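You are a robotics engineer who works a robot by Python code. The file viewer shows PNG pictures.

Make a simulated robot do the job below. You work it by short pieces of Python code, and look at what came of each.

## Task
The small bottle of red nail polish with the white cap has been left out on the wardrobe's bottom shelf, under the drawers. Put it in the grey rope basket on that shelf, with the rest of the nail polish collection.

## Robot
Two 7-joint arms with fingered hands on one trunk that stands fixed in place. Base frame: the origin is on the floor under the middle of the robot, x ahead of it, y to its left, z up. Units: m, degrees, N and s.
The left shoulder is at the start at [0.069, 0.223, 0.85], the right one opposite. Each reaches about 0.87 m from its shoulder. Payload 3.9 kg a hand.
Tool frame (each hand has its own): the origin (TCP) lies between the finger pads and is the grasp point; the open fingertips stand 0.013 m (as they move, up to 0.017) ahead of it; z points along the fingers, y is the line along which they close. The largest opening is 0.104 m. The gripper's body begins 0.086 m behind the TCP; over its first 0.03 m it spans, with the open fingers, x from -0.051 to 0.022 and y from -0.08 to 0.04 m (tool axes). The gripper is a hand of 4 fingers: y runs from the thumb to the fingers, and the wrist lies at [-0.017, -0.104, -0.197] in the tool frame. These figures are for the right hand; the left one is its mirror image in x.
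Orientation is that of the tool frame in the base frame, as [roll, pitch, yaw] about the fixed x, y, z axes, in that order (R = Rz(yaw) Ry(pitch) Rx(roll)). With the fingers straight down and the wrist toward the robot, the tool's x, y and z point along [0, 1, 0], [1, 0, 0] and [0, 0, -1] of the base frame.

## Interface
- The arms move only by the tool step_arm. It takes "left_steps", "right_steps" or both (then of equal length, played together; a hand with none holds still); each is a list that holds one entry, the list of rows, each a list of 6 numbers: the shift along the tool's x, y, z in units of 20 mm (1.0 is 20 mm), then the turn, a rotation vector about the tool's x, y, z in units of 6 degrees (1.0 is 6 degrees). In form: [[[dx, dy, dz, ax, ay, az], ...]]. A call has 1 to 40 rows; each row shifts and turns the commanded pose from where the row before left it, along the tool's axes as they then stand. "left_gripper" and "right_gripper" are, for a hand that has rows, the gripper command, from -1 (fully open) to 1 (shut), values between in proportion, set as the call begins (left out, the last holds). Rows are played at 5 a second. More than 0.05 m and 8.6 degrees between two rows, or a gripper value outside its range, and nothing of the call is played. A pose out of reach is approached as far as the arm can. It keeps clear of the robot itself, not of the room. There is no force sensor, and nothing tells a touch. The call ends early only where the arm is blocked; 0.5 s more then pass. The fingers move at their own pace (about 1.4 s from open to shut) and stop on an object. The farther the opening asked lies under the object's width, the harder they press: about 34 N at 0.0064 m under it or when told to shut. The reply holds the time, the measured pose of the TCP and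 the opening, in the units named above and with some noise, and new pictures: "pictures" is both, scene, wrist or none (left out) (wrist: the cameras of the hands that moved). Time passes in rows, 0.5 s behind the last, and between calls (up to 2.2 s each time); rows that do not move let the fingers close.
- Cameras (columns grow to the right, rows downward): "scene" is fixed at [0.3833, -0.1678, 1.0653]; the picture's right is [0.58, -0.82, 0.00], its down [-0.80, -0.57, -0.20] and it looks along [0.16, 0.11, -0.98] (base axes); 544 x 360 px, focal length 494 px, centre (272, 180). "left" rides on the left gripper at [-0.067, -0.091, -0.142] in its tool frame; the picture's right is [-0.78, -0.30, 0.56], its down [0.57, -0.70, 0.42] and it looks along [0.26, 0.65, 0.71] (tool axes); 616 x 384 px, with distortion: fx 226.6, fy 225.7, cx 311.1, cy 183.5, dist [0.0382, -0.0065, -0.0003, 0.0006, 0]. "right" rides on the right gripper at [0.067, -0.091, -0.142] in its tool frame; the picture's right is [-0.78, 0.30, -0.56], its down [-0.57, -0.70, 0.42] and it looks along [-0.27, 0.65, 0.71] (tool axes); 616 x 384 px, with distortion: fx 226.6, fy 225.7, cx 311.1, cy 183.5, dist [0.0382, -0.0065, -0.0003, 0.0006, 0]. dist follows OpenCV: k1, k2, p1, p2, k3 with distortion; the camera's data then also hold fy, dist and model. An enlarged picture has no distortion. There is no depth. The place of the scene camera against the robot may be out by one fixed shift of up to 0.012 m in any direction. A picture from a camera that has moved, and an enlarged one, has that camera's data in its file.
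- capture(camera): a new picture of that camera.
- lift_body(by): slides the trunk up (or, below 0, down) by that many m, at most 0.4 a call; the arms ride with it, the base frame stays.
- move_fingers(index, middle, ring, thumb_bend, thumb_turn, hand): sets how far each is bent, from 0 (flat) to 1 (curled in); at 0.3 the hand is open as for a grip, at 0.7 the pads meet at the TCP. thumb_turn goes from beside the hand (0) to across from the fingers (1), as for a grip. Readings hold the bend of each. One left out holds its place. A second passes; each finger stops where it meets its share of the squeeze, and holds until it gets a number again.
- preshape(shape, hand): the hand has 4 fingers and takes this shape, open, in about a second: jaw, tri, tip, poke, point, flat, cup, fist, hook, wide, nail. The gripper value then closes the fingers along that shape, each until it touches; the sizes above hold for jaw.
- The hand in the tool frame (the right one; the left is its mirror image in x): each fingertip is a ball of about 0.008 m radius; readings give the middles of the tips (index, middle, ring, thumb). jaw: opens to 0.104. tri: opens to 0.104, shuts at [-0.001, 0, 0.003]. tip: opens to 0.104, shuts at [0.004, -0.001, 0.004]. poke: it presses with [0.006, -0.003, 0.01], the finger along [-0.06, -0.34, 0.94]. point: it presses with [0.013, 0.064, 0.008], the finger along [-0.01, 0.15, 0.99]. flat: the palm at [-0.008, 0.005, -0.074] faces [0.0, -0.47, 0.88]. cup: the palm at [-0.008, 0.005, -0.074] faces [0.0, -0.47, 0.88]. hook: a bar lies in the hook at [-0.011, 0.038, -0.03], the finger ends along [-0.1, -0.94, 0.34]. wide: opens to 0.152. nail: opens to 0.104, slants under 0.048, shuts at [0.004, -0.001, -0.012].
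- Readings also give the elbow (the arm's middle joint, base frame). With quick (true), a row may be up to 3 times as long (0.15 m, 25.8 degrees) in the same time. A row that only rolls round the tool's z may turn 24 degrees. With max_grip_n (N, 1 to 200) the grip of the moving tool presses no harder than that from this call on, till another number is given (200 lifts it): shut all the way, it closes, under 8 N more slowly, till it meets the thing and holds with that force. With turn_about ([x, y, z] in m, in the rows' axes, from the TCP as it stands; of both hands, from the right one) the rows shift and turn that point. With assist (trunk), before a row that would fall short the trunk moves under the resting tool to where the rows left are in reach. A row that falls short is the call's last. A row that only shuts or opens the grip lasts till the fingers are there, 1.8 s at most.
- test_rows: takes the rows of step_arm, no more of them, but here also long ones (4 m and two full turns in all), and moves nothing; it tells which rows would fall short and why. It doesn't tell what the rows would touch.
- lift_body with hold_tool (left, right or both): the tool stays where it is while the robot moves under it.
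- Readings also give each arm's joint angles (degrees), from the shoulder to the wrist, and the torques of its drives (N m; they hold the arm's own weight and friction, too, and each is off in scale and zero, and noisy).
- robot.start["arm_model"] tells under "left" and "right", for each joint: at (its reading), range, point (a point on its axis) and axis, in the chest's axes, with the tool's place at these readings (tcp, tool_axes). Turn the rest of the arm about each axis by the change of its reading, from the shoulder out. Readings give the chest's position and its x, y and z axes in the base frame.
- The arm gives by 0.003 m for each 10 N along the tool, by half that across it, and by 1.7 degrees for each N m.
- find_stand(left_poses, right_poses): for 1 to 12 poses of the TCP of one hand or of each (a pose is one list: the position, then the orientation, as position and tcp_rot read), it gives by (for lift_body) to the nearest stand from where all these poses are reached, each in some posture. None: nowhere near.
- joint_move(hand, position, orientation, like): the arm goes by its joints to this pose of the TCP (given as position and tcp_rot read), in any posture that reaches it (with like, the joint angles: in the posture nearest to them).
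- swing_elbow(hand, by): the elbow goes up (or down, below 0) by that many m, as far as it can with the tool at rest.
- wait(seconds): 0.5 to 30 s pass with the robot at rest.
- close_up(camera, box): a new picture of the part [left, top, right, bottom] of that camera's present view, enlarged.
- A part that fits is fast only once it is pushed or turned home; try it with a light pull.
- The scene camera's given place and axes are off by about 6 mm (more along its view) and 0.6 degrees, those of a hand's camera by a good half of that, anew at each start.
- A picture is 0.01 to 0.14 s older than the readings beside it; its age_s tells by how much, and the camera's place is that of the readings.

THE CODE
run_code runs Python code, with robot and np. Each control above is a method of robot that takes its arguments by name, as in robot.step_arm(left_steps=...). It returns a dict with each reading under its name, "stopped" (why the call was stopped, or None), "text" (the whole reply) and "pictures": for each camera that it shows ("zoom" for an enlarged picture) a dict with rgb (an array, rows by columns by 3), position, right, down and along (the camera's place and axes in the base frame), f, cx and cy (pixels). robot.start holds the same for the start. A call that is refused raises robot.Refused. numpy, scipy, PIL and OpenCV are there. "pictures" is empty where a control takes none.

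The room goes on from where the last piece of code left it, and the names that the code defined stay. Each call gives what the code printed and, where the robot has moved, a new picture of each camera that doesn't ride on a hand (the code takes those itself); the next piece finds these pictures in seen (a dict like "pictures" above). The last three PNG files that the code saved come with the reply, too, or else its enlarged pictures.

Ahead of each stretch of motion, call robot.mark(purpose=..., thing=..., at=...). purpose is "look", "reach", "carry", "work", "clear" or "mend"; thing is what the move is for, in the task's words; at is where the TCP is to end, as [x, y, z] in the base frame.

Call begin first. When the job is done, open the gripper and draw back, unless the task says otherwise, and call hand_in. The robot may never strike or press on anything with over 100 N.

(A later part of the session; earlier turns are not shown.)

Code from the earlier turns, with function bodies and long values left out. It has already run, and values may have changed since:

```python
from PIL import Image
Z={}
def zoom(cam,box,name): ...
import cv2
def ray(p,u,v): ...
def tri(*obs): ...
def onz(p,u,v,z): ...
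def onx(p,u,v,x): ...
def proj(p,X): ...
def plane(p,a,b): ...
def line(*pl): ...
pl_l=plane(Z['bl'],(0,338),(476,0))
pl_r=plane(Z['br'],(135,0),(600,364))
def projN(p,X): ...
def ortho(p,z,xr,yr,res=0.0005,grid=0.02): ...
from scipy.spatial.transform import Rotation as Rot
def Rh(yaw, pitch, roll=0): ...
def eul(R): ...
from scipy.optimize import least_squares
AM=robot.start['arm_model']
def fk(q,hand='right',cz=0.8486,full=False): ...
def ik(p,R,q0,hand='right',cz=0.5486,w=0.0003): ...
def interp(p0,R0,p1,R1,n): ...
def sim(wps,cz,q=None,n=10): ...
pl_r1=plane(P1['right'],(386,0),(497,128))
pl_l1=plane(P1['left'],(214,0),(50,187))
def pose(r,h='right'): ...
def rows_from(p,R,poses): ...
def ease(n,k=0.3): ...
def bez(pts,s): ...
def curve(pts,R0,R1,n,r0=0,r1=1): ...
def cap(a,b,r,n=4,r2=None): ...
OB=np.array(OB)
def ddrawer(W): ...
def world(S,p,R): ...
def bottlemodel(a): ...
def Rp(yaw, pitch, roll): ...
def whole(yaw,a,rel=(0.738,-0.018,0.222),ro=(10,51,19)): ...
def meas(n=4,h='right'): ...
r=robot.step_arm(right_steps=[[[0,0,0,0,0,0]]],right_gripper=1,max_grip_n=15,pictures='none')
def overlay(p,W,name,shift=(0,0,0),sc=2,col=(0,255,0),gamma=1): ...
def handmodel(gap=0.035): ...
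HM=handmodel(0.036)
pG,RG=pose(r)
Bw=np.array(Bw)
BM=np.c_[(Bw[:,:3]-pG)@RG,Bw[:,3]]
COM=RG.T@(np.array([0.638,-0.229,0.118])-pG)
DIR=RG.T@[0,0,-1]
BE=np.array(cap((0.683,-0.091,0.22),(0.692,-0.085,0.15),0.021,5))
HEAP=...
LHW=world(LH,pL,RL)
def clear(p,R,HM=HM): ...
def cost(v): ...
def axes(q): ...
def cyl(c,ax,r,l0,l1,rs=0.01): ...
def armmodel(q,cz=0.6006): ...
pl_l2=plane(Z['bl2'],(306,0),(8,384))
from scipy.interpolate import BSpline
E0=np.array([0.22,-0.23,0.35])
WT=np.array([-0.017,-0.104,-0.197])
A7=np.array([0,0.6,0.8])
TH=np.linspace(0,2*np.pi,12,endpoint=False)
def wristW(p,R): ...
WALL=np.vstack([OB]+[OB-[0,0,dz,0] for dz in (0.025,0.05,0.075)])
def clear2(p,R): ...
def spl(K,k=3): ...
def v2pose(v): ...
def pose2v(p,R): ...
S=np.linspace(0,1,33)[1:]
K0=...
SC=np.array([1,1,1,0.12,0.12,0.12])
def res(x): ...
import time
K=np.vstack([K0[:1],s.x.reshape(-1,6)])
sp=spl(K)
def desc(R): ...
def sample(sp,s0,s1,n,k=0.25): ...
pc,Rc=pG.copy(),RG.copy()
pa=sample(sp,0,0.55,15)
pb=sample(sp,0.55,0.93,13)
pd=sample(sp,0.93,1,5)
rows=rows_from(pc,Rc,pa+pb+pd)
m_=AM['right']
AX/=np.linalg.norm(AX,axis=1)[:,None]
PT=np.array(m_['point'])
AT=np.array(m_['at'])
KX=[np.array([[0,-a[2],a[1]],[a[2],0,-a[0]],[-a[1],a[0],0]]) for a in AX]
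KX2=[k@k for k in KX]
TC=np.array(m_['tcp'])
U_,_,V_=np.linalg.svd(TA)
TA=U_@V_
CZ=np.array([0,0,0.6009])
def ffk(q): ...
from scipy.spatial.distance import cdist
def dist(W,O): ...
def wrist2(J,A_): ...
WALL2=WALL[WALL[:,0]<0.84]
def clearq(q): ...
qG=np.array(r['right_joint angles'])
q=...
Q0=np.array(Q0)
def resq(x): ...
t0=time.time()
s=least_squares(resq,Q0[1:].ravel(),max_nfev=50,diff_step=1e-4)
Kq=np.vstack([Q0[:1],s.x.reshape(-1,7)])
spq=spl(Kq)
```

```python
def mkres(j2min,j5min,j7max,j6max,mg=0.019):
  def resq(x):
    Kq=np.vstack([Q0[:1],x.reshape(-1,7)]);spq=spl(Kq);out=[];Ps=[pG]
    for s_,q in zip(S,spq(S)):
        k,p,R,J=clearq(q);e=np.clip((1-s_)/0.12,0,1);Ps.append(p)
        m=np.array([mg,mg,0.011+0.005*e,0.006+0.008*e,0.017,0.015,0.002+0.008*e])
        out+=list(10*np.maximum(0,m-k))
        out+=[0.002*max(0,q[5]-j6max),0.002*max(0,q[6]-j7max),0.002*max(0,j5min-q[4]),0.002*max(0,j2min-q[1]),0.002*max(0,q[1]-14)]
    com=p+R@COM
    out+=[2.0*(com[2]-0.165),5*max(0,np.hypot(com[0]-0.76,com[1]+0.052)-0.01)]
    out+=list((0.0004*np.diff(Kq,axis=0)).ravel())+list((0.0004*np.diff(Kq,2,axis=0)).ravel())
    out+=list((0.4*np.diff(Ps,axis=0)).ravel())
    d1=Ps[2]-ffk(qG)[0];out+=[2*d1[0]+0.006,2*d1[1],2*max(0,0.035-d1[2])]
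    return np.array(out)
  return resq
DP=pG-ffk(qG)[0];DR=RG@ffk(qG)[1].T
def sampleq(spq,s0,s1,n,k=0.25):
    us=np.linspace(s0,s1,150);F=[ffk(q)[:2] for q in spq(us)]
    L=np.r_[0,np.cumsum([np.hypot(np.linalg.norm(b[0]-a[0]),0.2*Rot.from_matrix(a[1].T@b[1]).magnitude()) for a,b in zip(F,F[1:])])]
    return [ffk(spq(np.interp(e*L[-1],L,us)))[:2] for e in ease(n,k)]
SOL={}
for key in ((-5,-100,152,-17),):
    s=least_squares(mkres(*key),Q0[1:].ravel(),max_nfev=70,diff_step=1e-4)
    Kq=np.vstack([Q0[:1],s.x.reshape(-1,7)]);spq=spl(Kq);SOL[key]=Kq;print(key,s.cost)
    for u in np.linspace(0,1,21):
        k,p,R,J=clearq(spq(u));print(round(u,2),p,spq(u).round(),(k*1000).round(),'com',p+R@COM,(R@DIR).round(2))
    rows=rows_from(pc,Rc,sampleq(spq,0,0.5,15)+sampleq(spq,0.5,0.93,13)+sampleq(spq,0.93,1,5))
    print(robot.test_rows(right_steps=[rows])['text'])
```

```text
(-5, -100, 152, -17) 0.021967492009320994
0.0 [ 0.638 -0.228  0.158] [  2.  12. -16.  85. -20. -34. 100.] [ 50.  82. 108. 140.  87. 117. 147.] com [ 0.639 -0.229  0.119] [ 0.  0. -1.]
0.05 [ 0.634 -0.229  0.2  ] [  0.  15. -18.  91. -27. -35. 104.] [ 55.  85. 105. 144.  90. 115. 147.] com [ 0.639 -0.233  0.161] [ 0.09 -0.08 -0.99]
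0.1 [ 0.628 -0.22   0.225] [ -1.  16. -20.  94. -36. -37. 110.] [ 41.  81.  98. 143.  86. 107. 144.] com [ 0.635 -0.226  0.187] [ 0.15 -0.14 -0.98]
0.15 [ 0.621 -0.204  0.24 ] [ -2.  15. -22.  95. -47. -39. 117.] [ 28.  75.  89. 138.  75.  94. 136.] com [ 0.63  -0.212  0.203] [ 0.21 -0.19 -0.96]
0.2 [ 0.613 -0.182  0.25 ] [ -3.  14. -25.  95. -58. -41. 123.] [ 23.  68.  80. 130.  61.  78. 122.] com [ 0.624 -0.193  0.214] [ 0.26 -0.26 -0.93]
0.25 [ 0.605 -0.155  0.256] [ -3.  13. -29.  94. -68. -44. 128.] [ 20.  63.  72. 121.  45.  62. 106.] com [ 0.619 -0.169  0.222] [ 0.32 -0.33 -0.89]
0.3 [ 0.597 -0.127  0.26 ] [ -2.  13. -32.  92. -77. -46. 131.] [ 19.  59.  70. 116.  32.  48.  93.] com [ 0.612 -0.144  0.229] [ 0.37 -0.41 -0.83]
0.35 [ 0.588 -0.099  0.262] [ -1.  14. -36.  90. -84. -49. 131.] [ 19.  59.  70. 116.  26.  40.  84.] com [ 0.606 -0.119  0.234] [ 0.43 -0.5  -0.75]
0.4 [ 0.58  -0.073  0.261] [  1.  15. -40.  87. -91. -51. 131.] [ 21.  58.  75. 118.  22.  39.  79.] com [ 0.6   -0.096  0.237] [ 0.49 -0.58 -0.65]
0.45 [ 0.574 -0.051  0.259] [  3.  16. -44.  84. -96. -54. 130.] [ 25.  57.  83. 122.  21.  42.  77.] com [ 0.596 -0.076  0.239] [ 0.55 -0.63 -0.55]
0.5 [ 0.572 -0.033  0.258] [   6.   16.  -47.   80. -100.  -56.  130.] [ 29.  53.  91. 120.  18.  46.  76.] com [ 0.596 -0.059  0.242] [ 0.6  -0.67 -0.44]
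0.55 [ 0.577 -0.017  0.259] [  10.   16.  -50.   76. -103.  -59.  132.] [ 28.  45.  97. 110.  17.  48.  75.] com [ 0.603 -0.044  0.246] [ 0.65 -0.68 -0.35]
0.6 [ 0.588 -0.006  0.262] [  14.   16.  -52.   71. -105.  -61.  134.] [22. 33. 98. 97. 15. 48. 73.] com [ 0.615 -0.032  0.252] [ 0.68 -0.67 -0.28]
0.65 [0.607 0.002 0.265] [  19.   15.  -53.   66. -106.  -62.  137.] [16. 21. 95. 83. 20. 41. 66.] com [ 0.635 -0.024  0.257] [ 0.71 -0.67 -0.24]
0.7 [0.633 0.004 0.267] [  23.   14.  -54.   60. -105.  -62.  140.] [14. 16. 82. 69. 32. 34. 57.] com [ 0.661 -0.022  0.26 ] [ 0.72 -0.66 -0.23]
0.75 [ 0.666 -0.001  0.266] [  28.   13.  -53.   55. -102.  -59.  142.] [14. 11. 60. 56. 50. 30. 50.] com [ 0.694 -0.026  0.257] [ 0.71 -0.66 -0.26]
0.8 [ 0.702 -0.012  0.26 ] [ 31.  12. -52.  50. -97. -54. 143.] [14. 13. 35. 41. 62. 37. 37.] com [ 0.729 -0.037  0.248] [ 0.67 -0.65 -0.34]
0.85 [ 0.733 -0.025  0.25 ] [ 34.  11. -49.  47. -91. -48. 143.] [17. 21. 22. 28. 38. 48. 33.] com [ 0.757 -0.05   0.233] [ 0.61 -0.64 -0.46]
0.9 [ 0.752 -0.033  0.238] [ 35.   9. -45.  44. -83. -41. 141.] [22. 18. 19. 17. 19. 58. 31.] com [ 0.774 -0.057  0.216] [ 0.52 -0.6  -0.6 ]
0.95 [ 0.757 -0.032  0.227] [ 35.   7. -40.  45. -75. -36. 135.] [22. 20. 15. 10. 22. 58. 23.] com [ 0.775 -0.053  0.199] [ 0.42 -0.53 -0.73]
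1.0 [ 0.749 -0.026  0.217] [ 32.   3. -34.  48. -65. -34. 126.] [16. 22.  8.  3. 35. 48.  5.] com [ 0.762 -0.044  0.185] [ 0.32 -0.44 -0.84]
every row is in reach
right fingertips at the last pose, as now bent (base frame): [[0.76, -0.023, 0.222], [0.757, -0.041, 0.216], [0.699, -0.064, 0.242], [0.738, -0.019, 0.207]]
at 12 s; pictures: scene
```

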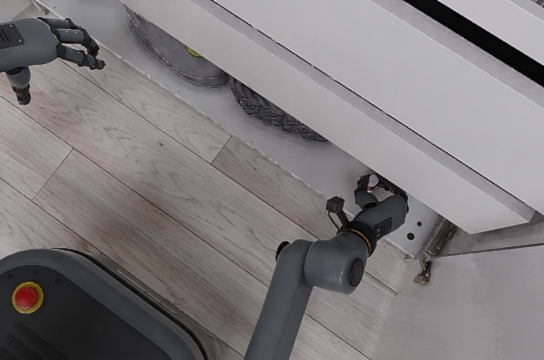

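```python
HC=handmodel(0.012);HO=handmodel(0.030)
def dvec(W,O): return (cdist(W[:,:3],O[:,:3])-W[:,None,3]-O[None,:,3]).min(1)
def drv(W):
    dx=0.592-W[:,0];dz=0.348-W[:,2]
    return np.where((dx>0)&(dz>0),np.hypot(dx,dz),np.maximum(dx,dz))-W[:,3]
WALL3=np.vstack([OB,OB[OB[:,0]<0.70]-[0,0,0.025,0],OB[OB[:,0]<0.70]-[0,0,0.05,0],OB[OB[:,0]>0.74]-[0,0,0.035,0]])
def clearv(q,H):
    p,R,J,A_=ffk(q);W=np.vstack([world(H,p,R),wrist2(J,A_)]);B=world(BM,p,R)
    return [drv(W),dvec(W,WALL3),dvec(W,BE),dvec(W,HEAP),dvec(B,WALL3),dvec(B,BE),dvec(B,HEAP)],p,R,J
def pen(v,m): return np.sqrt((np.maximum(0,m-v)**2).sum()+1e-12)
def mkres(j2min,j5min,j7max,j6max,mg=0.02):
  def resq(x):
    Kq=np.vstack([Q0[:1],x.reshape(-1,7)]);spq=spl(Kq);out=[];Ps=[pG];Rs=[RG]
    for s_,q in zip(S,spq(S)):
        k,p,R,J=clearv(q,HC if s_<1 else HO);e=np.clip((1-s_)/0.12,0,1);Ps.append(p);Rs.append(R)
        m=np.array([mg,mg,0.012+0.005*e,0.007+0.008*e,0.017,0.015,0.001+0.008*e])
        out+=[8*pen(v,mm) for v,mm in zip(k,m)]
        out+=[0.002*max(0,q[5]-j6max),0.002*max(0,q[6]-j7max),0.002*max(0,j5min-q[4]),0.002*max(0,j2min-q[1]),0.002*max(0,q[1]-14)]
    com=p+R@COM
    out+=[2.0*(com[2]-0.165),5*max(0,np.hypot(com[0]-0.76,com[1]+0.052)-0.01)]
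    out+=list((0.0004*np.diff(Kq,axis=0)).ravel())+list((0.0004*np.diff(Kq,2,axis=0)).ravel())
    out+=list((0.5*np.diff(Ps,axis=0)).ravel())+list((0.1*np.diff(Rs,axis=0)).ravel())
    d1=Ps[2]-ffk(qG)[0];out+=[2*d1[0]+0.006,2*d1[1],2*max(0,0.035-d1[2])]
    return np.array(out)
  return resq
def show(Kq):
    spq=spl(Kq)
    for u in np.linspace(0,1,21):
        k,p,R,J=clearv(spq(u),HC if u<1 else HO);print(round(u,2),p,spq(u).round(),np.array([v.min()*1000 for v in k]).round(),'com',p+R@COM,(R@DIR).round(2))
    rows=rows_from(pc,Rc,sampleq(spq,0,0.5,15)+sampleq(spq,0.5,0.93,13)+sampleq(spq,0.93,1,5))
    print(robot.test_rows(right_steps=[rows])['text'])
t0=time.time()
key=(-8,-105,150,-17)
s=least_squares(mkres(*key),Kq[1:].ravel(),max_nfev=80,method='lm' if False else 'trf',x_scale=10,diff_step=None)
Kq2=np.vstack([Q0[:1],s.x.reshape(-1,7)]);print(time.time()-t0,s.cost,s.status);show(Kq2)
```

```text
29.530763387680054 0.012576878037122478 3
0.0 [ 0.638 -0.228  0.158] [  2.  12. -16.  85. -20. -34. 100.] [ 50.  87. 113. 145.  91. 117. 147.] com [ 0.639 -0.229  0.119] [ 0.  0. -1.]
0.05 [ 0.634 -0.229  0.192] [  0.  14. -18.  90. -28. -35. 104.] [ 55.  90. 110. 148.  90. 116. 147.] com [ 0.638 -0.233  0.153] [ 0.08 -0.08 -0.99]
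0.1 [ 0.627 -0.218  0.212] [ -1.  15. -20.  92. -37. -37. 110.] [ 53.  83. 102. 144.  85. 108. 143.] com [ 0.633 -0.225  0.174] [ 0.13 -0.14 -0.98]
0.15 [ 0.618 -0.2    0.224] [ -2.  15. -23.  93. -48. -39. 116.] [ 43.  74.  91. 136.  75.  95. 133.] com [ 0.626 -0.21   0.187] [ 0.18 -0.21 -0.96]
0.2 [ 0.609 -0.177  0.231] [ -3.  14. -26.  93. -58. -41. 122.] [ 39.  64.  79. 125.  58.  78. 118.] com [ 0.62  -0.189  0.196] [ 0.23 -0.28 -0.93]
0.25 [ 0.601 -0.149  0.238] [ -3.  13. -30.  92. -68. -44. 127.] [ 35.  59.  67. 116.  44.  62. 102.] com [ 0.613 -0.164  0.204] [ 0.29 -0.35 -0.89]
0.3 [ 0.592 -0.121  0.246] [ -2.  13. -33.  91. -77. -47. 129.] [ 33.  55.  62. 112.  34.  51.  88.] com [ 0.607 -0.139  0.214] [ 0.35 -0.43 -0.83]
0.35 [ 0.584 -0.093  0.252] [ -1.  14. -37.  89. -84. -49. 131.] [ 31.  57.  68. 113.  26.  43.  80.] com [ 0.601 -0.113  0.224] [ 0.42 -0.51 -0.75]
0.4 [ 0.576 -0.065  0.258] [  1.  14. -41.  87. -91. -52. 131.] [ 29.  58.  78. 119.  22.  42.  77.] com [ 0.596 -0.088  0.233] [ 0.48 -0.57 -0.66]
0.45 [ 0.569 -0.039  0.262] [  3.  14. -45.  84. -96. -55. 131.] [ 29.  60.  92. 127.  22.  50.  79.] com [ 0.592 -0.063  0.241] [ 0.55 -0.61 -0.57]
0.5 [ 0.566 -0.013  0.265] [   6.   14.  -48.   80. -100.  -58.  132.] [ 31.  59. 107. 123.  22.  61.  85.] com [ 0.59  -0.038  0.247] [ 0.61 -0.63 -0.48]
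0.55 [0.566 0.012 0.267] [  10.   13.  -51.   76. -103.  -60.  134.] [ 32.  56. 122. 115.  22.  75.  87.] com [ 0.593 -0.013  0.252] [ 0.66 -0.63 -0.41]
0.6 [0.572 0.033 0.268] [  14.   12.  -54.   71. -105.  -61.  136.] [ 29.  50. 132. 107.  19.  86.  78.] com [0.6   0.009 0.255] [ 0.71 -0.61 -0.36]
0.65 [0.586 0.048 0.267] [  18.   11.  -55.   66. -105.  -62.  139.] [ 22.  40. 133.  95.  16.  89.  66.] com [0.615 0.025 0.256] [ 0.74 -0.59 -0.33]
0.7 [0.61  0.054 0.265] [  22.   10.  -55.   61. -104.  -61.  142.] [ 19.  28. 120.  78.  22.  84.  52.] com [0.64  0.032 0.254] [ 0.75 -0.57 -0.33]
0.75 [0.644 0.047 0.262] [  27.    9.  -54.   55. -101.  -59.  145.] [16. 18. 96. 58. 37. 70. 37.] com [0.673 0.025 0.249] [ 0.73 -0.57 -0.37]
0.8 [0.686 0.026 0.256] [ 30.   8. -52.  50. -96. -54. 146.] [17. 14. 64. 43. 60. 55. 20.] com [0.713 0.003 0.24 ] [ 0.68 -0.58 -0.45]
0.85 [ 0.724 -0.001  0.249] [ 33.   8. -48.  46. -90. -49. 146.] [18. 23. 34. 30. 47. 54. 18.] com [ 0.748 -0.024  0.229] [ 0.6  -0.58 -0.55]
0.9 [ 0.75  -0.025  0.24 ] [ 35.   8. -44.  44. -82. -43. 143.] [22. 20. 21. 27. 25. 58. 26.] com [ 0.771 -0.047  0.216] [ 0.51 -0.56 -0.66]
0.95 [ 0.759 -0.034  0.229] [ 35.   7. -40.  45. -75. -37. 137.] [22. 21. 15. 22. 19. 59. 25.] com [ 0.776 -0.055  0.201] [ 0.42 -0.52 -0.74]
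1.0 [ 0.748 -0.026  0.217] [ 32.   5. -36.  48. -68. -34. 126.] [19. 21. 10.  5. 32. 50.  7.] com [ 0.764 -0.046  0.188] [ 0.37 -0.5  -0.78]
every row is in reach
right fingertips at the last pose, as now bent (base frame): [[0.759, -0.022, 0.223], [0.757, -0.04, 0.218], [0.699, -0.063, 0.244], [0.737, -0.02, 0.207]]
at 12 s; pictures: scene
```

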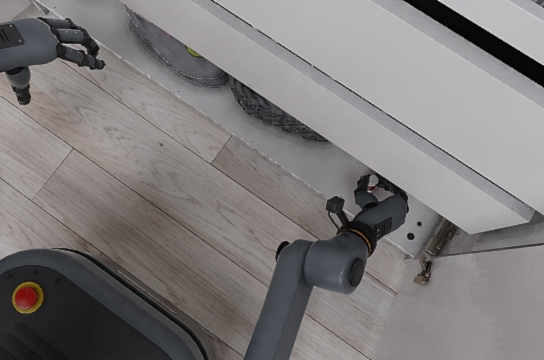

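```python
Kq3=0.75*Kq+0.25*Kq2;Kq3[1:3]=0.4*Kq[1:3]+0.6*Kq2[1:3];Kq3[-1]=Kq2[-1]
show(Kq3)
spq=spl(Kq3)
print(min(dist(world(HC,*ffk(q)[:2]),LHW) for q in spq(S)))
```

```text
0.0 [ 0.638 -0.228  0.158] [  2.  12. -16.  85. -20. -34. 100.] [ 50.  87. 113. 145.  91. 117. 147.] com [ 0.639 -0.229  0.119] [ 0.  0. -1.]
0.05 [ 0.634 -0.229  0.195] [  0.  15. -18.  90. -28. -35. 104.] [ 55.  90. 110. 148.  90. 116. 147.] com [ 0.638 -0.233  0.156] [ 0.08 -0.08 -0.99]
0.1 [ 0.627 -0.219  0.217] [ -1.  15. -20.  93. -37. -37. 110.] [ 48.  84. 102. 146.  85. 107. 144.] com [ 0.634 -0.226  0.179] [ 0.14 -0.14 -0.98]
0.15 [ 0.619 -0.202  0.23 ] [ -2.  15. -23.  94. -47. -39. 116.] [ 37.  75.  91. 139.  75.  94. 134.] com [ 0.628 -0.211  0.193] [ 0.19 -0.2  -0.96]
0.2 [ 0.611 -0.179  0.238] [ -3.  14. -26.  94. -58. -41. 123.] [ 33.  66.  80. 129.  59.  78. 120.] com [ 0.621 -0.191  0.203] [ 0.24 -0.27 -0.93]
0.25 [ 0.603 -0.152  0.245] [ -3.  14. -29.  93. -68. -44. 127.] [ 29.  61.  69. 119.  44.  62. 104.] com [ 0.615 -0.167  0.211] [ 0.3  -0.34 -0.89]
0.3 [ 0.594 -0.124  0.25 ] [ -2.  14. -33.  91. -77. -46. 130.] [ 29.  57.  64. 114.  33.  50.  90.] com [ 0.609 -0.142  0.219] [ 0.36 -0.43 -0.83]
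0.35 [ 0.585 -0.096  0.254] [ -1.  14. -37.  89. -84. -49. 130.] [ 29.  58.  68. 114.  26.  43.  81.] com [ 0.603 -0.117  0.226] [ 0.42 -0.51 -0.75]
0.4 [ 0.577 -0.071  0.256] [  1.  15. -40.  87. -90. -51. 130.] [ 30.  58.  76. 117.  21.  41.  77.] com [ 0.597 -0.094  0.232] [ 0.49 -0.58 -0.65]
0.45 [ 0.572 -0.048  0.257] [  3.  15. -44.  84. -96. -54. 130.] [ 32.  57.  86. 122.  20.  45.  77.] com [ 0.594 -0.073  0.237] [ 0.55 -0.63 -0.55]
0.5 [ 0.57  -0.028  0.258] [   6.   16.  -47.   80. -100.  -57.  131.] [ 33.  55.  95. 122.  18.  50.  77.] com [ 0.594 -0.054  0.241] [ 0.6  -0.66 -0.45]
0.55 [ 0.574 -0.01   0.26 ] [  10.   16.  -50.   76. -103.  -59.  132.] [ 32.  49. 102. 112.  17.  55.  78.] com [ 0.6   -0.036  0.247] [ 0.65 -0.67 -0.37]
0.6 [0.584 0.004 0.262] [  14.   15.  -52.   71. -105.  -61.  135.] [ 27.  40. 104. 101.  15.  58.  76.] com [ 0.612 -0.022  0.252] [ 0.69 -0.66 -0.3 ]
0.65 [0.602 0.013 0.265] [  19.   14.  -54.   66. -106.  -62.  137.] [ 21.  31. 101.  88.  18.  53.  68.] com [ 0.63  -0.012  0.256] [ 0.71 -0.65 -0.26]
0.7 [0.627 0.016 0.266] [  23.   13.  -54.   61. -105.  -62.  140.] [17. 25. 92. 74. 30. 45. 58.] com [ 0.656 -0.009  0.258] [ 0.73 -0.64 -0.26]
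0.75 [0.66  0.011 0.265] [  27.   12.  -53.   55. -102.  -59.  143.] [15. 16. 69. 61. 47. 38. 48.] com [ 0.689 -0.014  0.255] [ 0.71 -0.64 -0.29]
0.8 [ 0.698 -0.002  0.259] [ 31.  11. -52.  50. -97. -54. 144.] [15. 18. 41. 47. 66. 39. 31.] com [ 0.725 -0.027  0.246] [ 0.68 -0.64 -0.37]
0.85 [ 0.73  -0.019  0.249] [ 34.  10. -49.  47. -91. -48. 144.] [18. 21. 24. 33. 41. 49. 29.] com [ 0.755 -0.043  0.232] [ 0.61 -0.63 -0.48]
0.9 [ 0.751 -0.031  0.238] [ 35.   9. -45.  44. -83. -42. 141.] [23. 18. 19. 27. 21. 58. 30.] com [ 0.773 -0.054  0.216] [ 0.53 -0.6  -0.6 ]
0.95 [ 0.757 -0.033  0.227] [ 35.   7. -41.  45. -76. -36. 136.] [24. 19. 15. 19. 20. 59. 24.] com [ 0.776 -0.055  0.2  ] [ 0.44 -0.55 -0.71]
1.0 [ 0.748 -0.026  0.217] [ 32.   5. -36.  48. -68. -34. 126.] [19. 21. 10.  5. 32. 50.  7.] com [ 0.764 -0.046  0.188] [ 0.37 -0.5  -0.78]
every row is in reach
right fingertips at the last pose, as now bent (base frame): [[0.759, -0.022, 0.223], [0.757, -0.04, 0.218], [0.7, -0.063, 0.244], [0.738, -0.02, 0.207]]
0.16140444791529654
at 12 s; pictures: scene
```

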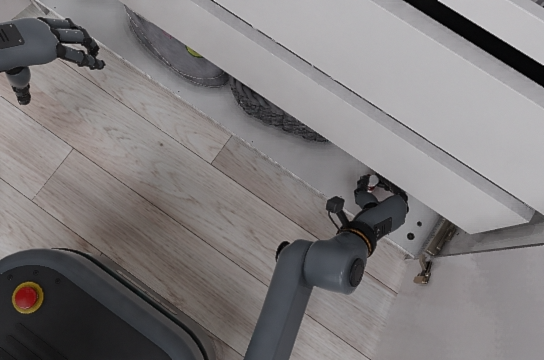

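```python
robot.mark(purpose='carry',thing='small bottle of red nail polish',at=[0.748,-0.026,0.217])
path=sampleq(spq,0,0.55,16)
rows=rows_from(pc,Rc,path)
print((np.linalg.norm(np.array(rows)[:,:3],axis=1)*20).round(),(np.linalg.norm(np.array(rows)[:,3:],axis=1)*6).round(1))
t=robot.test_rows(right_steps=[rows])['text'];print(t)
def look(tag,H=HC):
    pm,Rm=pose(r);print('meas',pm,'cmd',pc,'rot err',np.degrees(Rot.from_matrix(Rm@Rc.T).as_rotvec()).round(1),r['right_joint angles'],r['right_finger_gap'],r['right_fingertips'],r['chest position'],r['stopped'])
    for c in ['left','right']:
        p=robot.capture(camera=c)['pictures'][c];Z[c+tag]=p
        Image.fromarray((255*(p['rgb']/255.)**0.75).astype('u1')).resize((1232,768),Image.LANCZOS).save(f'{c}{tag}.png')
if t.startswith('every'):
    r=robot.step_arm(right_steps=[rows]);pc,Rc=path[-1];look('5')
```

```text
[ 8. 13. 19. 24. 23. 24. 24. 23. 22. 21. 20. 19. 19. 15. 10.  6.] [1.1 2.2 3.5 4.8 4.9 4.7 4.8 5.2 5.6 5.9 6.1 6.3 6.4 5.  3.3 1.6]
every row is in reach
right fingertips at the last pose, as now bent (base frame): [[0.581, -0.004, 0.268], [0.58, -0.023, 0.267], [0.516, -0.042, 0.27], [0.569, -0.008, 0.244]]
meas [ 0.574 -0.01   0.259] cmd [ 0.574 -0.01   0.26 ] rot err [ 0.1 -0.3  0.3] [25.3, 24.7, -72.4, 76.4, -80.4, -75.3, 131.9] 0.0102 [[0.0083, 0.0091, 0.004], [-0.0105, 0.0126, 0.0042], [-0.0296, -0.0035, -0.0645], [0.0005, -0.0152, 0.002]] [0.0005, -0.0002, 0.601] None
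at 17 s; pictures: scene, left5.png, right5.png
```

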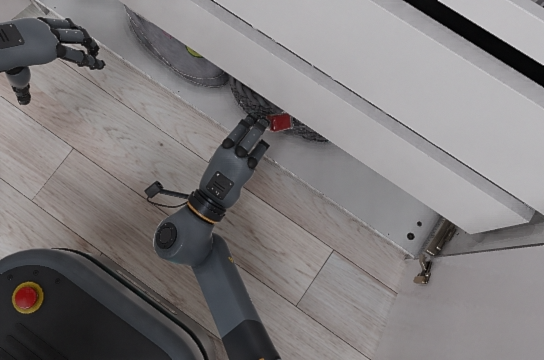

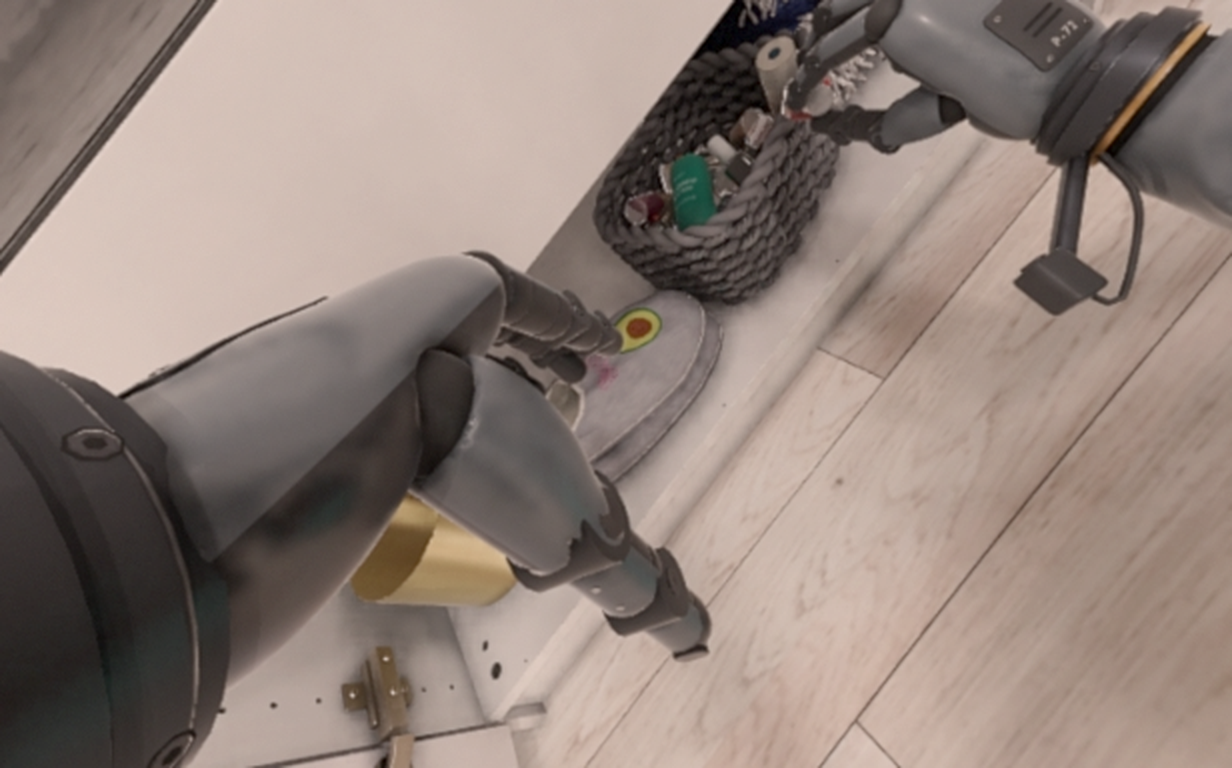

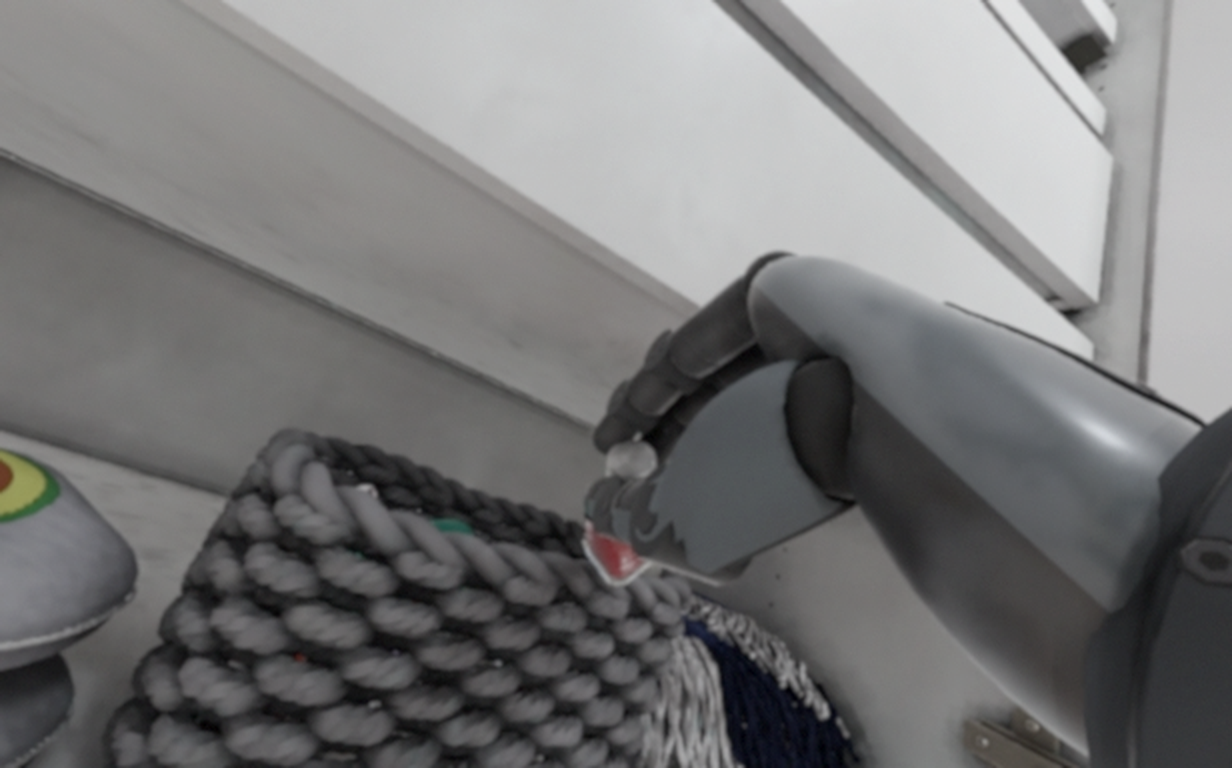

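```python
pm,Rm=pose(r)
p5=Z['right5']
pl_r5=plane(p5,(111,0),(348,152))
print(line(pl_l,pl_r,pl_r1,pl_l1,pl_l2,pl_r5));print(onx(p5,111,0,0.592),onx(p5,348,152,0.592))
p=zoom('right',[110,190,370,330],'r5z');overlay(p,np.vstack([world(BM,pm,Rm),OB[OB[:,0]<0.7],BE[:1]]),'r5z.png',gamma=0.7)
p=zoom('scene',[205,85,325,165],'s5z');overlay(p,world(BM,pm,Rm),'s5z.png',shift=np.array([0.005,0.008,0]),gamma=0.7)
p=zoom('left',[370,0,616,160],'l5z');overlay(p,np.vstack([world(HC,pm,Rm),world(BM,pm,Rm)]),'l5z.png',gamma=0.7)
```

```text
(array([0.003, 1.   , 0.006]), [(array([ 0.593, -0.3  ,  0.346]), array([0.])), (array([0.594, 0.   , 0.348]), array([0.])), (array([0.594, 0.2  , 0.349]), array([0.]))])
[0.592 0.181 0.347] [ 0.592 -0.026  0.345]
r5z (385, 616, 3) {'position': array([0.408, 0.062, 0.239]), 'right': array([-0.41 , -0.836,  0.365]), 'down': array([ 0.128, -0.449, -0.885]), 'along': array([ 0.903, -0.316,  0.29 ]), 'f': 546.9, 'cx': 474.1, 'cy': 9.9, 'age_s': 0.096}
s5z (360, 544, 3) {'position': array([ 0.383, -0.168,  1.065]), 'right': array([ 0.578, -0.816,  0.   ]), 'down': array([-0.8  , -0.567, -0.196]), 'along': array([ 0.16 ,  0.114, -0.981]), 'f': 2225.5, 'cx': 303.5, 'cy': 427.5, 'age_s': 0.102}
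l5z (385, 616, 3) {'position': array([0.336, 0.222, 0.489]), 'right': array([-0.561, -0.611, -0.559]), 'down': array([-0.438,  0.792, -0.426]), 'along': array([ 0.703,  0.005, -0.711]), 'f': 554.2, 'cx': -118.2, 'cy': 439.8, 'age_s': 0.096}
at 17 s; pictures: r5z.png, s5z.png, l5z.png
```

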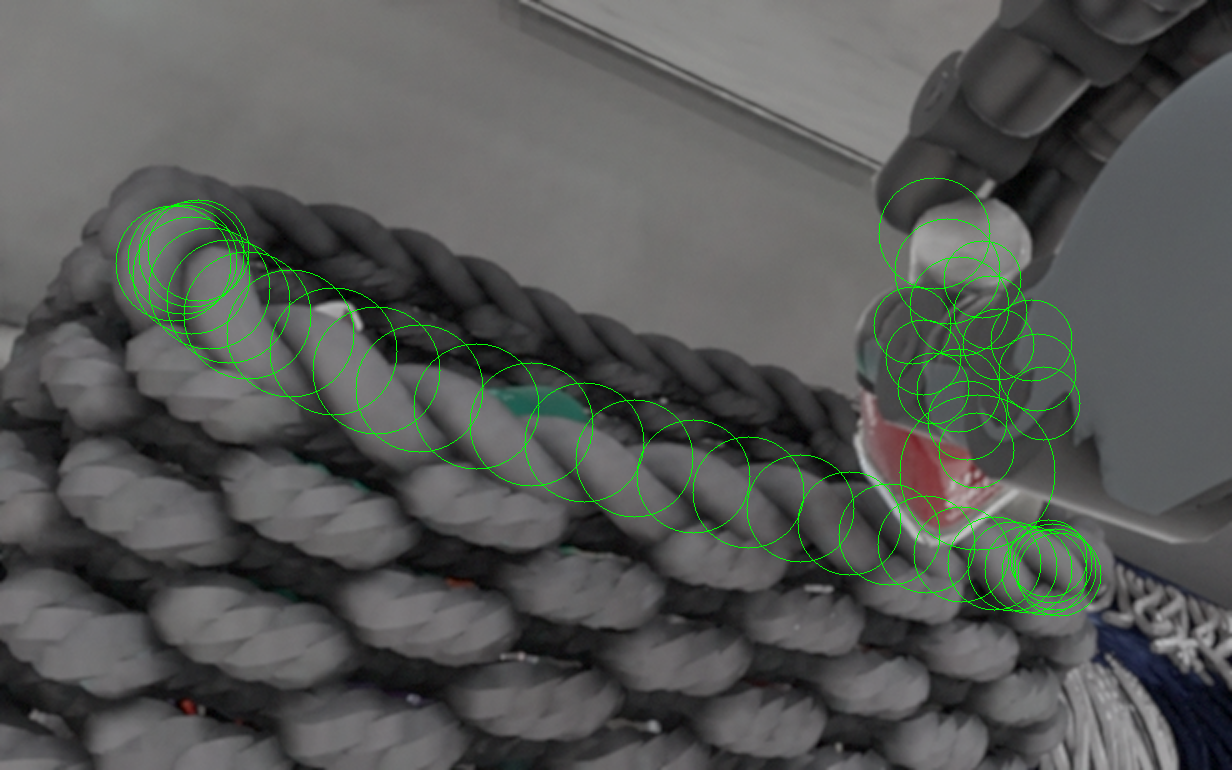

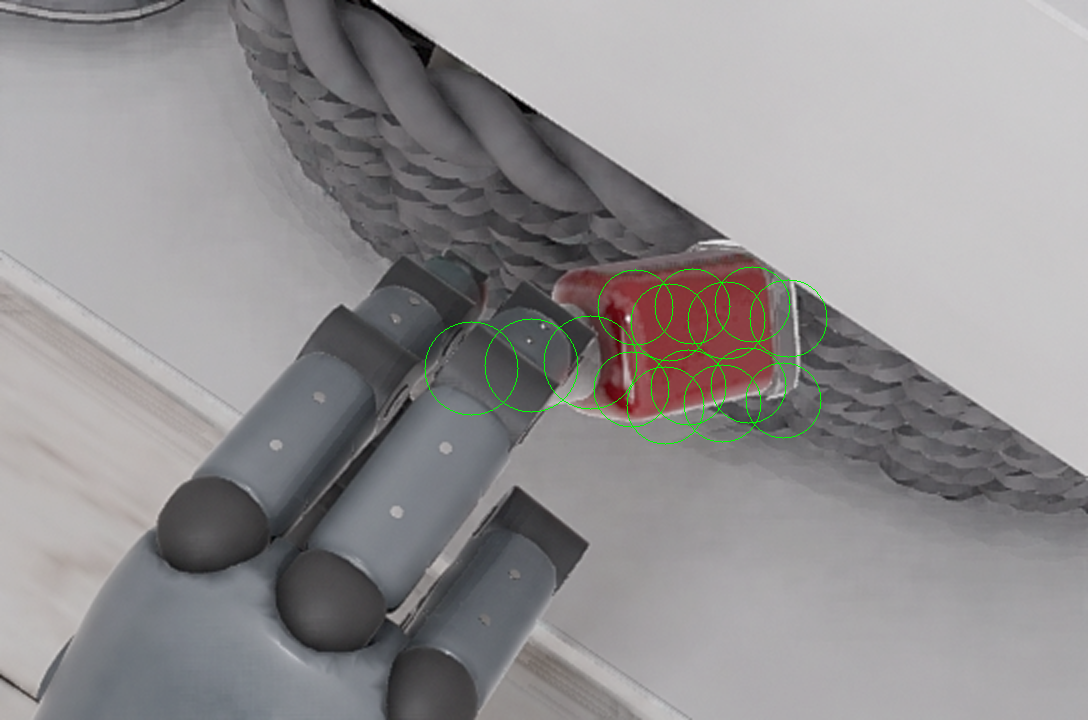

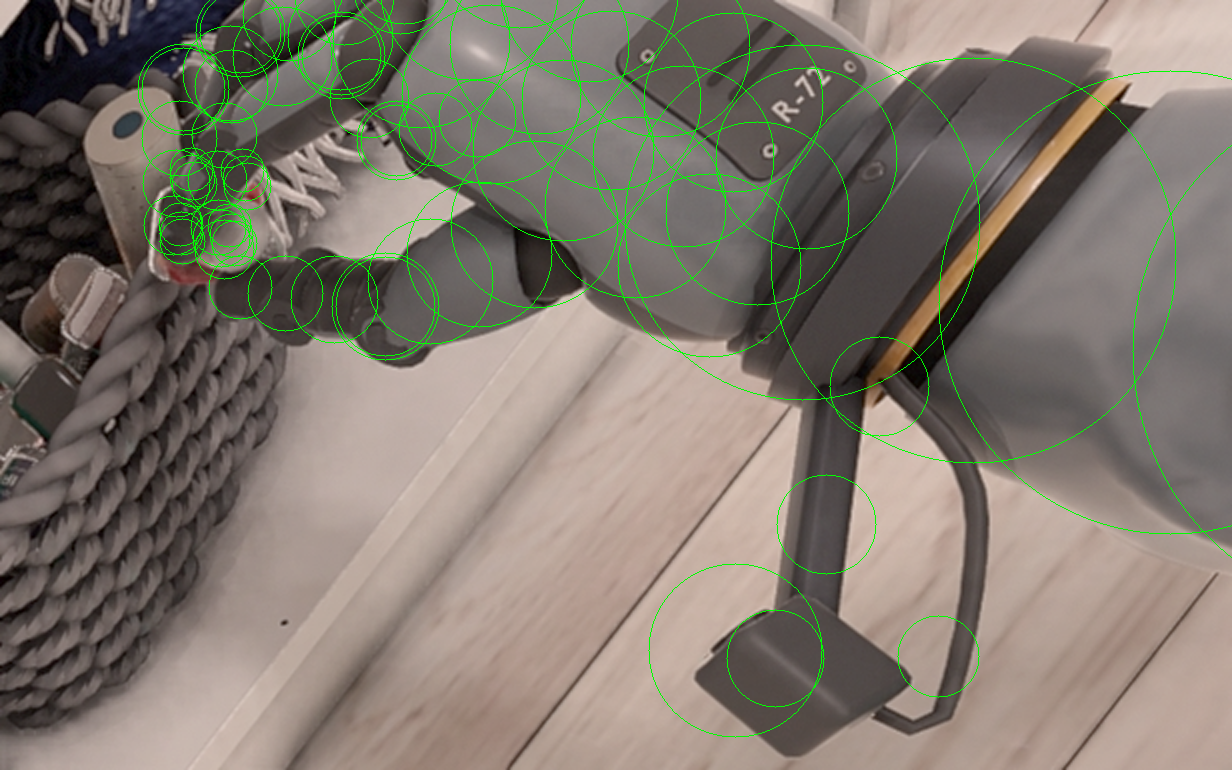

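```python
def boxpts(par):
    # bottle frame: origin cap centre top, axis d down the bottle
    R=Rot.from_rotvec(par[3:]).as_matrix()@RG.T   # base-at-grasp -> tool
    o=RG.T@(np.array([0.6365,-0.227,0.166])-pG)+par[:3]
    return o,R
def wire(par):
    o,R=boxpts(par);L=[]
    for zz,h in ((-0.074,0.015),(-0.036,0.0145)):
        c=0.004;pts=[(h,h-c),(h-c,h),(-h+c,h),(-h,h-c),(-h,-h+c),(-h+c,-h),(h-c,-h),(h,-h+c),(h,h-c)]
        L.append([o+R@[x,y,zz] for x,y in pts])
    for zz in (0,-0.033):
        L.append([o+R@[0.009*np.cos(t),0.009*np.sin(t),zz] for t in np.linspace(0,6.284,17)])
    return L
def drawwire(p,par,pm,Rm,name,shift=(0,0,0),duv=(0,0),sc=2):
    im=cv2.resize((255*(p['rgb']/255.)**0.7).astype('u1'),None,fx=sc,fy=sc,interpolation=cv2.INTER_CUBIC)
    for l in wire(par):
        u=np.array([proj(p,pm+Rm@x+shift)*sc+duv for x in l]).astype(np.int32);cv2.polylines(im,[u],False,(0,255,0),1)
    return im
pa_=zoom('right',[270,200,360,310],'r5b');pb_=zoom('left',[380,30,430,75],'l5b');pc_=zoom('scene',[245,100,305,140],'s5b')
par=np.zeros(6)
Image.fromarray(drawwire(pa_,par,pm,Rm,'')).save('r5b.png');Image.fromarray(drawwire(pb_,par,pm,Rm,'')).save('l5b.png');Image.fromarray(drawwire(pc_,par,pm,Rm,'',shift=np.array([0.005,0.008,0]))).save('s5b.png')
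```

```text
r5b (385, 616, 3) {'position': array([0.408, 0.062, 0.239]), 'right': array([-0.41 , -0.836,  0.365]), 'down': array([ 0.128, -0.449, -0.885]), 'along': array([ 0.903, -0.316,  0.29 ]), 'f': 799.8, 'cx': 294.3, 'cy': -58.5, 'age_s': 0.096}
l5b (385, 616, 3) {'position': array([0.336, 0.222, 0.489]), 'right': array([-0.561, -0.611, -0.559]), 'down': array([-0.438,  0.792, -0.426]), 'along': array([ 0.703,  0.005, -0.711]), 'f': 1977.8, 'cx': -496.0, 'cy': 1318.8, 'age_s': 0.096}
s5b (360, 544, 3) {'position': array([ 0.383, -0.168,  1.065]), 'right': array([ 0.578, -0.816,  0.   ]), 'down': array([-0.8  , -0.567, -0.196]), 'along': array([ 0.16 ,  0.114, -0.981]), 'f': 4450.9, 'cx': 245.0, 'cy': 720.0, 'age_s': 0.102}
at 17 s; pictures: r5b.png, l5b.png, s5b.png
```

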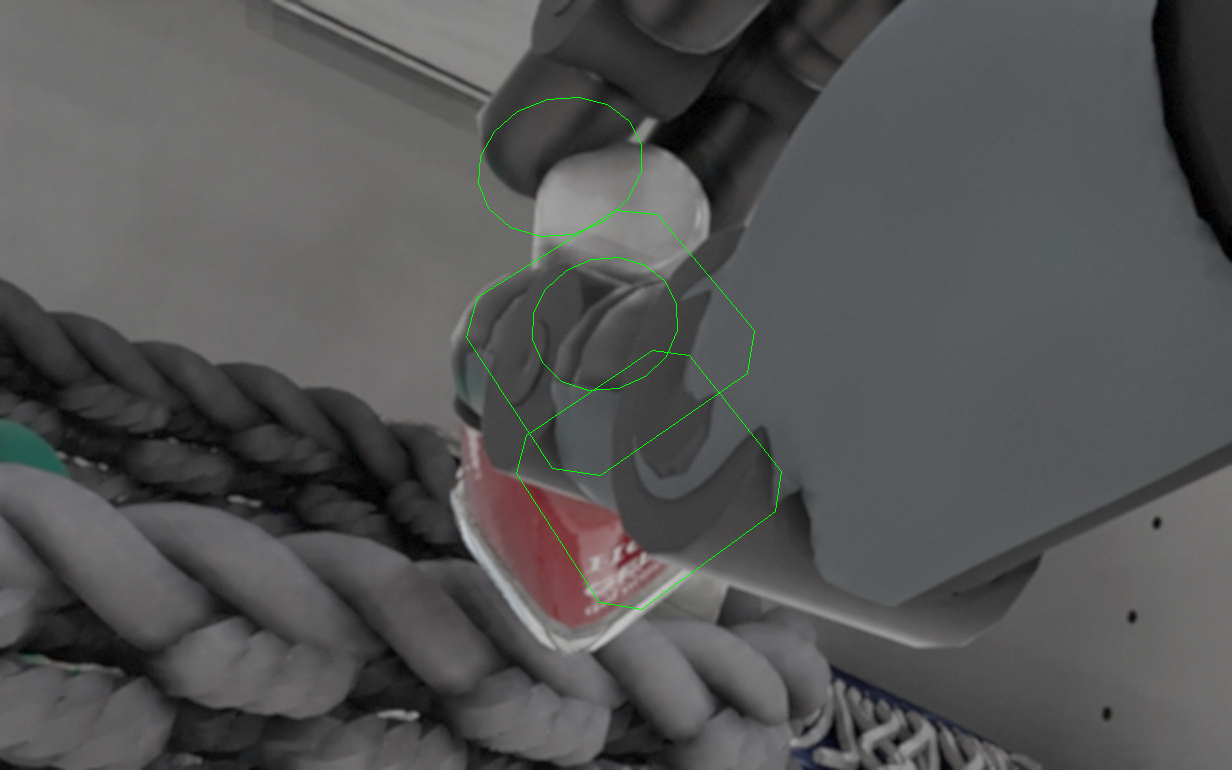

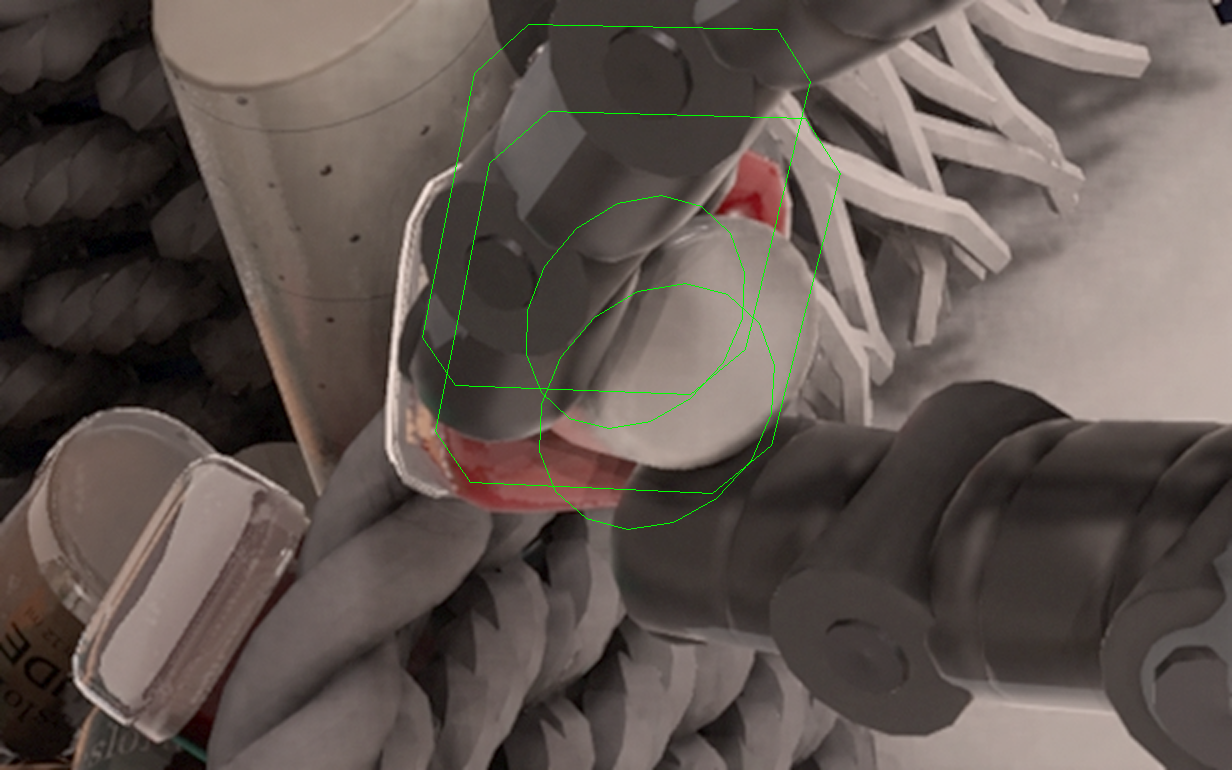

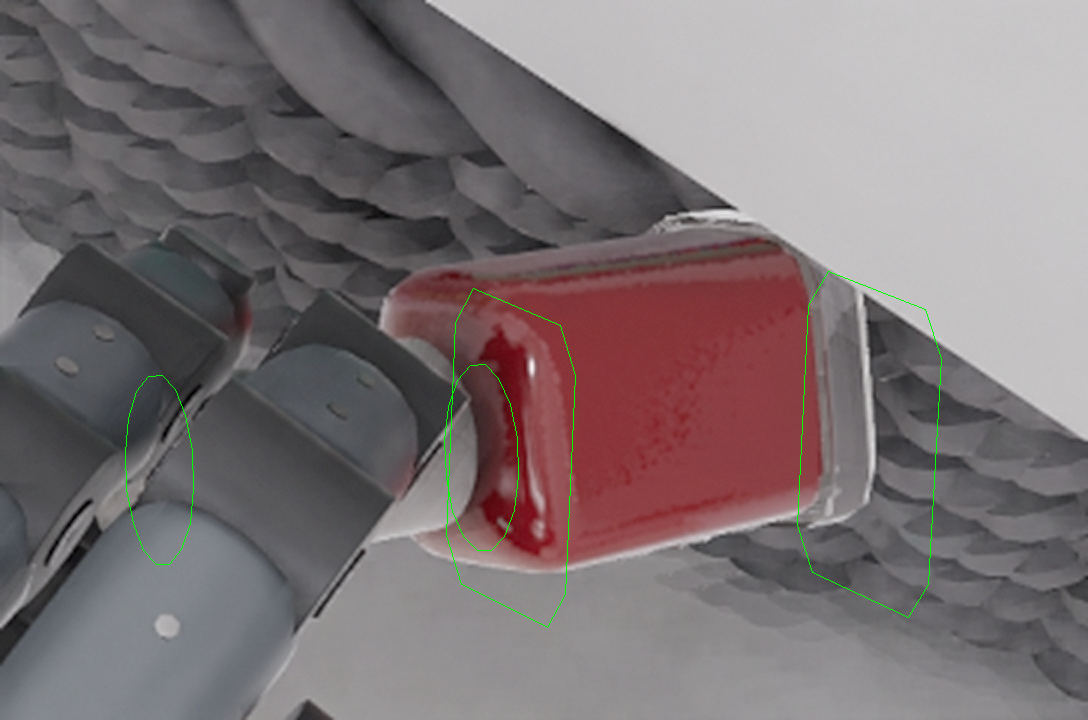

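```python
sh=np.array([0.005,0.008,0])
def rf(par):
    o,R=boxpts(par);top=pm+Rm@o;base=pm+Rm@(o+R@[0,0,-0.074]);sho=pm+Rm@(o+R@[0,0,-0.036])
    e=list(proj(pa_,top)*2+[20,20]-[622,205])+list(proj(pa_,base)*2+[20,20]-[590,512])
    e+=list(0.5*(proj(pb_,top)*2-[700,340]))+list(0.5*(proj(pb_,base)*2-[560,330]))
    e+=list(0.3*((proj(pc_,base+sh)-proj(pc_,sho+sh))*2-[330,-60]))+list(0.2*(proj(pc_,base+sh)*2-[795,365]))
    return np.r_[e,par[:3]*500,par[3:]*20]
s=least_squares(rf,np.zeros(6));par=s.x;print(par*[1000,1000,1000,57,57,57],s.fun.round())
a_=drawwire(pa_,par,pm,Rm,'',duv=np.array([20,20]));b_=drawwire(pb_,par,pm,Rm,'')
Image.fromarray(np.hstack([a_[:,300:900],b_[:,300:900]])).save('fit.png')
o,Rb=boxpts(par)
BM=np.c_[(Bw[:,:3]-[0.6365,-0.227,0.166])@Rb.T+o,Bw[:,3]];COM=o+Rb@[0,0,-0.048];DIR=Rb@[0,0,-1];print(DIR,COM)
qn=np.array(r['right_joint angles']);print(ffk(qn)[0],pm)
for u in np.linspace(0.55,1,10):
    k,p,R,J=clearv(spq(u),HC if u<1 else HO);print(round(u,2),p,spq(u).round(),np.array([v.min()*1000 for v in k]).round(),'com',p+R@COM,(R@DIR).round(2))
```

```text
[-5.055  0.689 -1.361  3.3   10.872  3.288] [ 3. -5.  3.  4.  2.  8. -8.  0. -3. -0.  8.  4. -3.  0. -1.  1.  4.  1.]
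[-0.557 -0.081  0.827] [-0.025 -0.004  0.032]
[ 0.573 -0.01   0.259] [ 0.574 -0.01   0.259]
0.55 [ 0.574 -0.01   0.26 ] [  10.   16.  -50.   76. -103.  -59.  132.] [ 32.  49. 102. 112.  11.  52.  74.] com [ 0.602 -0.033  0.24 ] [ 0.73 -0.5  -0.46]
0.6 [0.584 0.004 0.262] [  14.   15.  -52.   71. -105.  -61.  135.] [ 27.  40. 104. 101.   8.  53.  69.] com [ 0.614 -0.019  0.245] [ 0.77 -0.5  -0.4 ]
0.65 [0.602 0.013 0.265] [  19.   14.  -54.   66. -106.  -62.  137.] [ 21.  31. 101.  88.  15.  50.  61.] com [ 0.633 -0.009  0.25 ] [ 0.8  -0.48 -0.36]
0.7 [0.627 0.016 0.266] [  23.   13.  -54.   61. -105.  -62.  140.] [17. 25. 92. 74. 28. 45. 52.] com [ 0.659 -0.006  0.251] [ 0.81 -0.47 -0.35]
0.75 [0.66  0.011 0.265] [  27.   12.  -53.   55. -102.  -59.  143.] [15. 16. 69. 61. 47. 40. 42.] com [ 0.691 -0.011  0.248] [ 0.79 -0.47 -0.39]
0.8 [ 0.698 -0.002  0.259] [ 31.  11. -52.  50. -97. -54. 144.] [15. 18. 41. 47. 65. 44. 24.] com [ 0.726 -0.024  0.239] [ 0.75 -0.47 -0.47]
0.85 [ 0.73  -0.019  0.249] [ 34.  10. -49.  47. -91. -48. 144.] [18. 21. 24. 33. 37. 51. 25.] com [ 0.756 -0.04   0.225] [ 0.67 -0.46 -0.58]
0.9 [ 0.751 -0.031  0.238] [ 35.   9. -45.  44. -83. -42. 141.] [23. 18. 19. 27. 18. 59. 27.] com [ 0.773 -0.05   0.21 ] [ 0.58 -0.42 -0.7 ]
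0.95 [ 0.757 -0.033  0.227] [ 35.   7. -41.  45. -76. -36. 136.] [24. 19. 15. 19. 21. 60. 22.] com [ 0.775 -0.05   0.194] [ 0.49 -0.36 -0.79]
1.0 [ 0.748 -0.026  0.217] [ 32.   5. -36.  48. -68. -34. 126.] [19. 21. 10.  5. 31. 51.  4.] com [ 0.763 -0.041  0.182] [ 0.41 -0.31 -0.86]
at 17 s; pictures: fit.png
```

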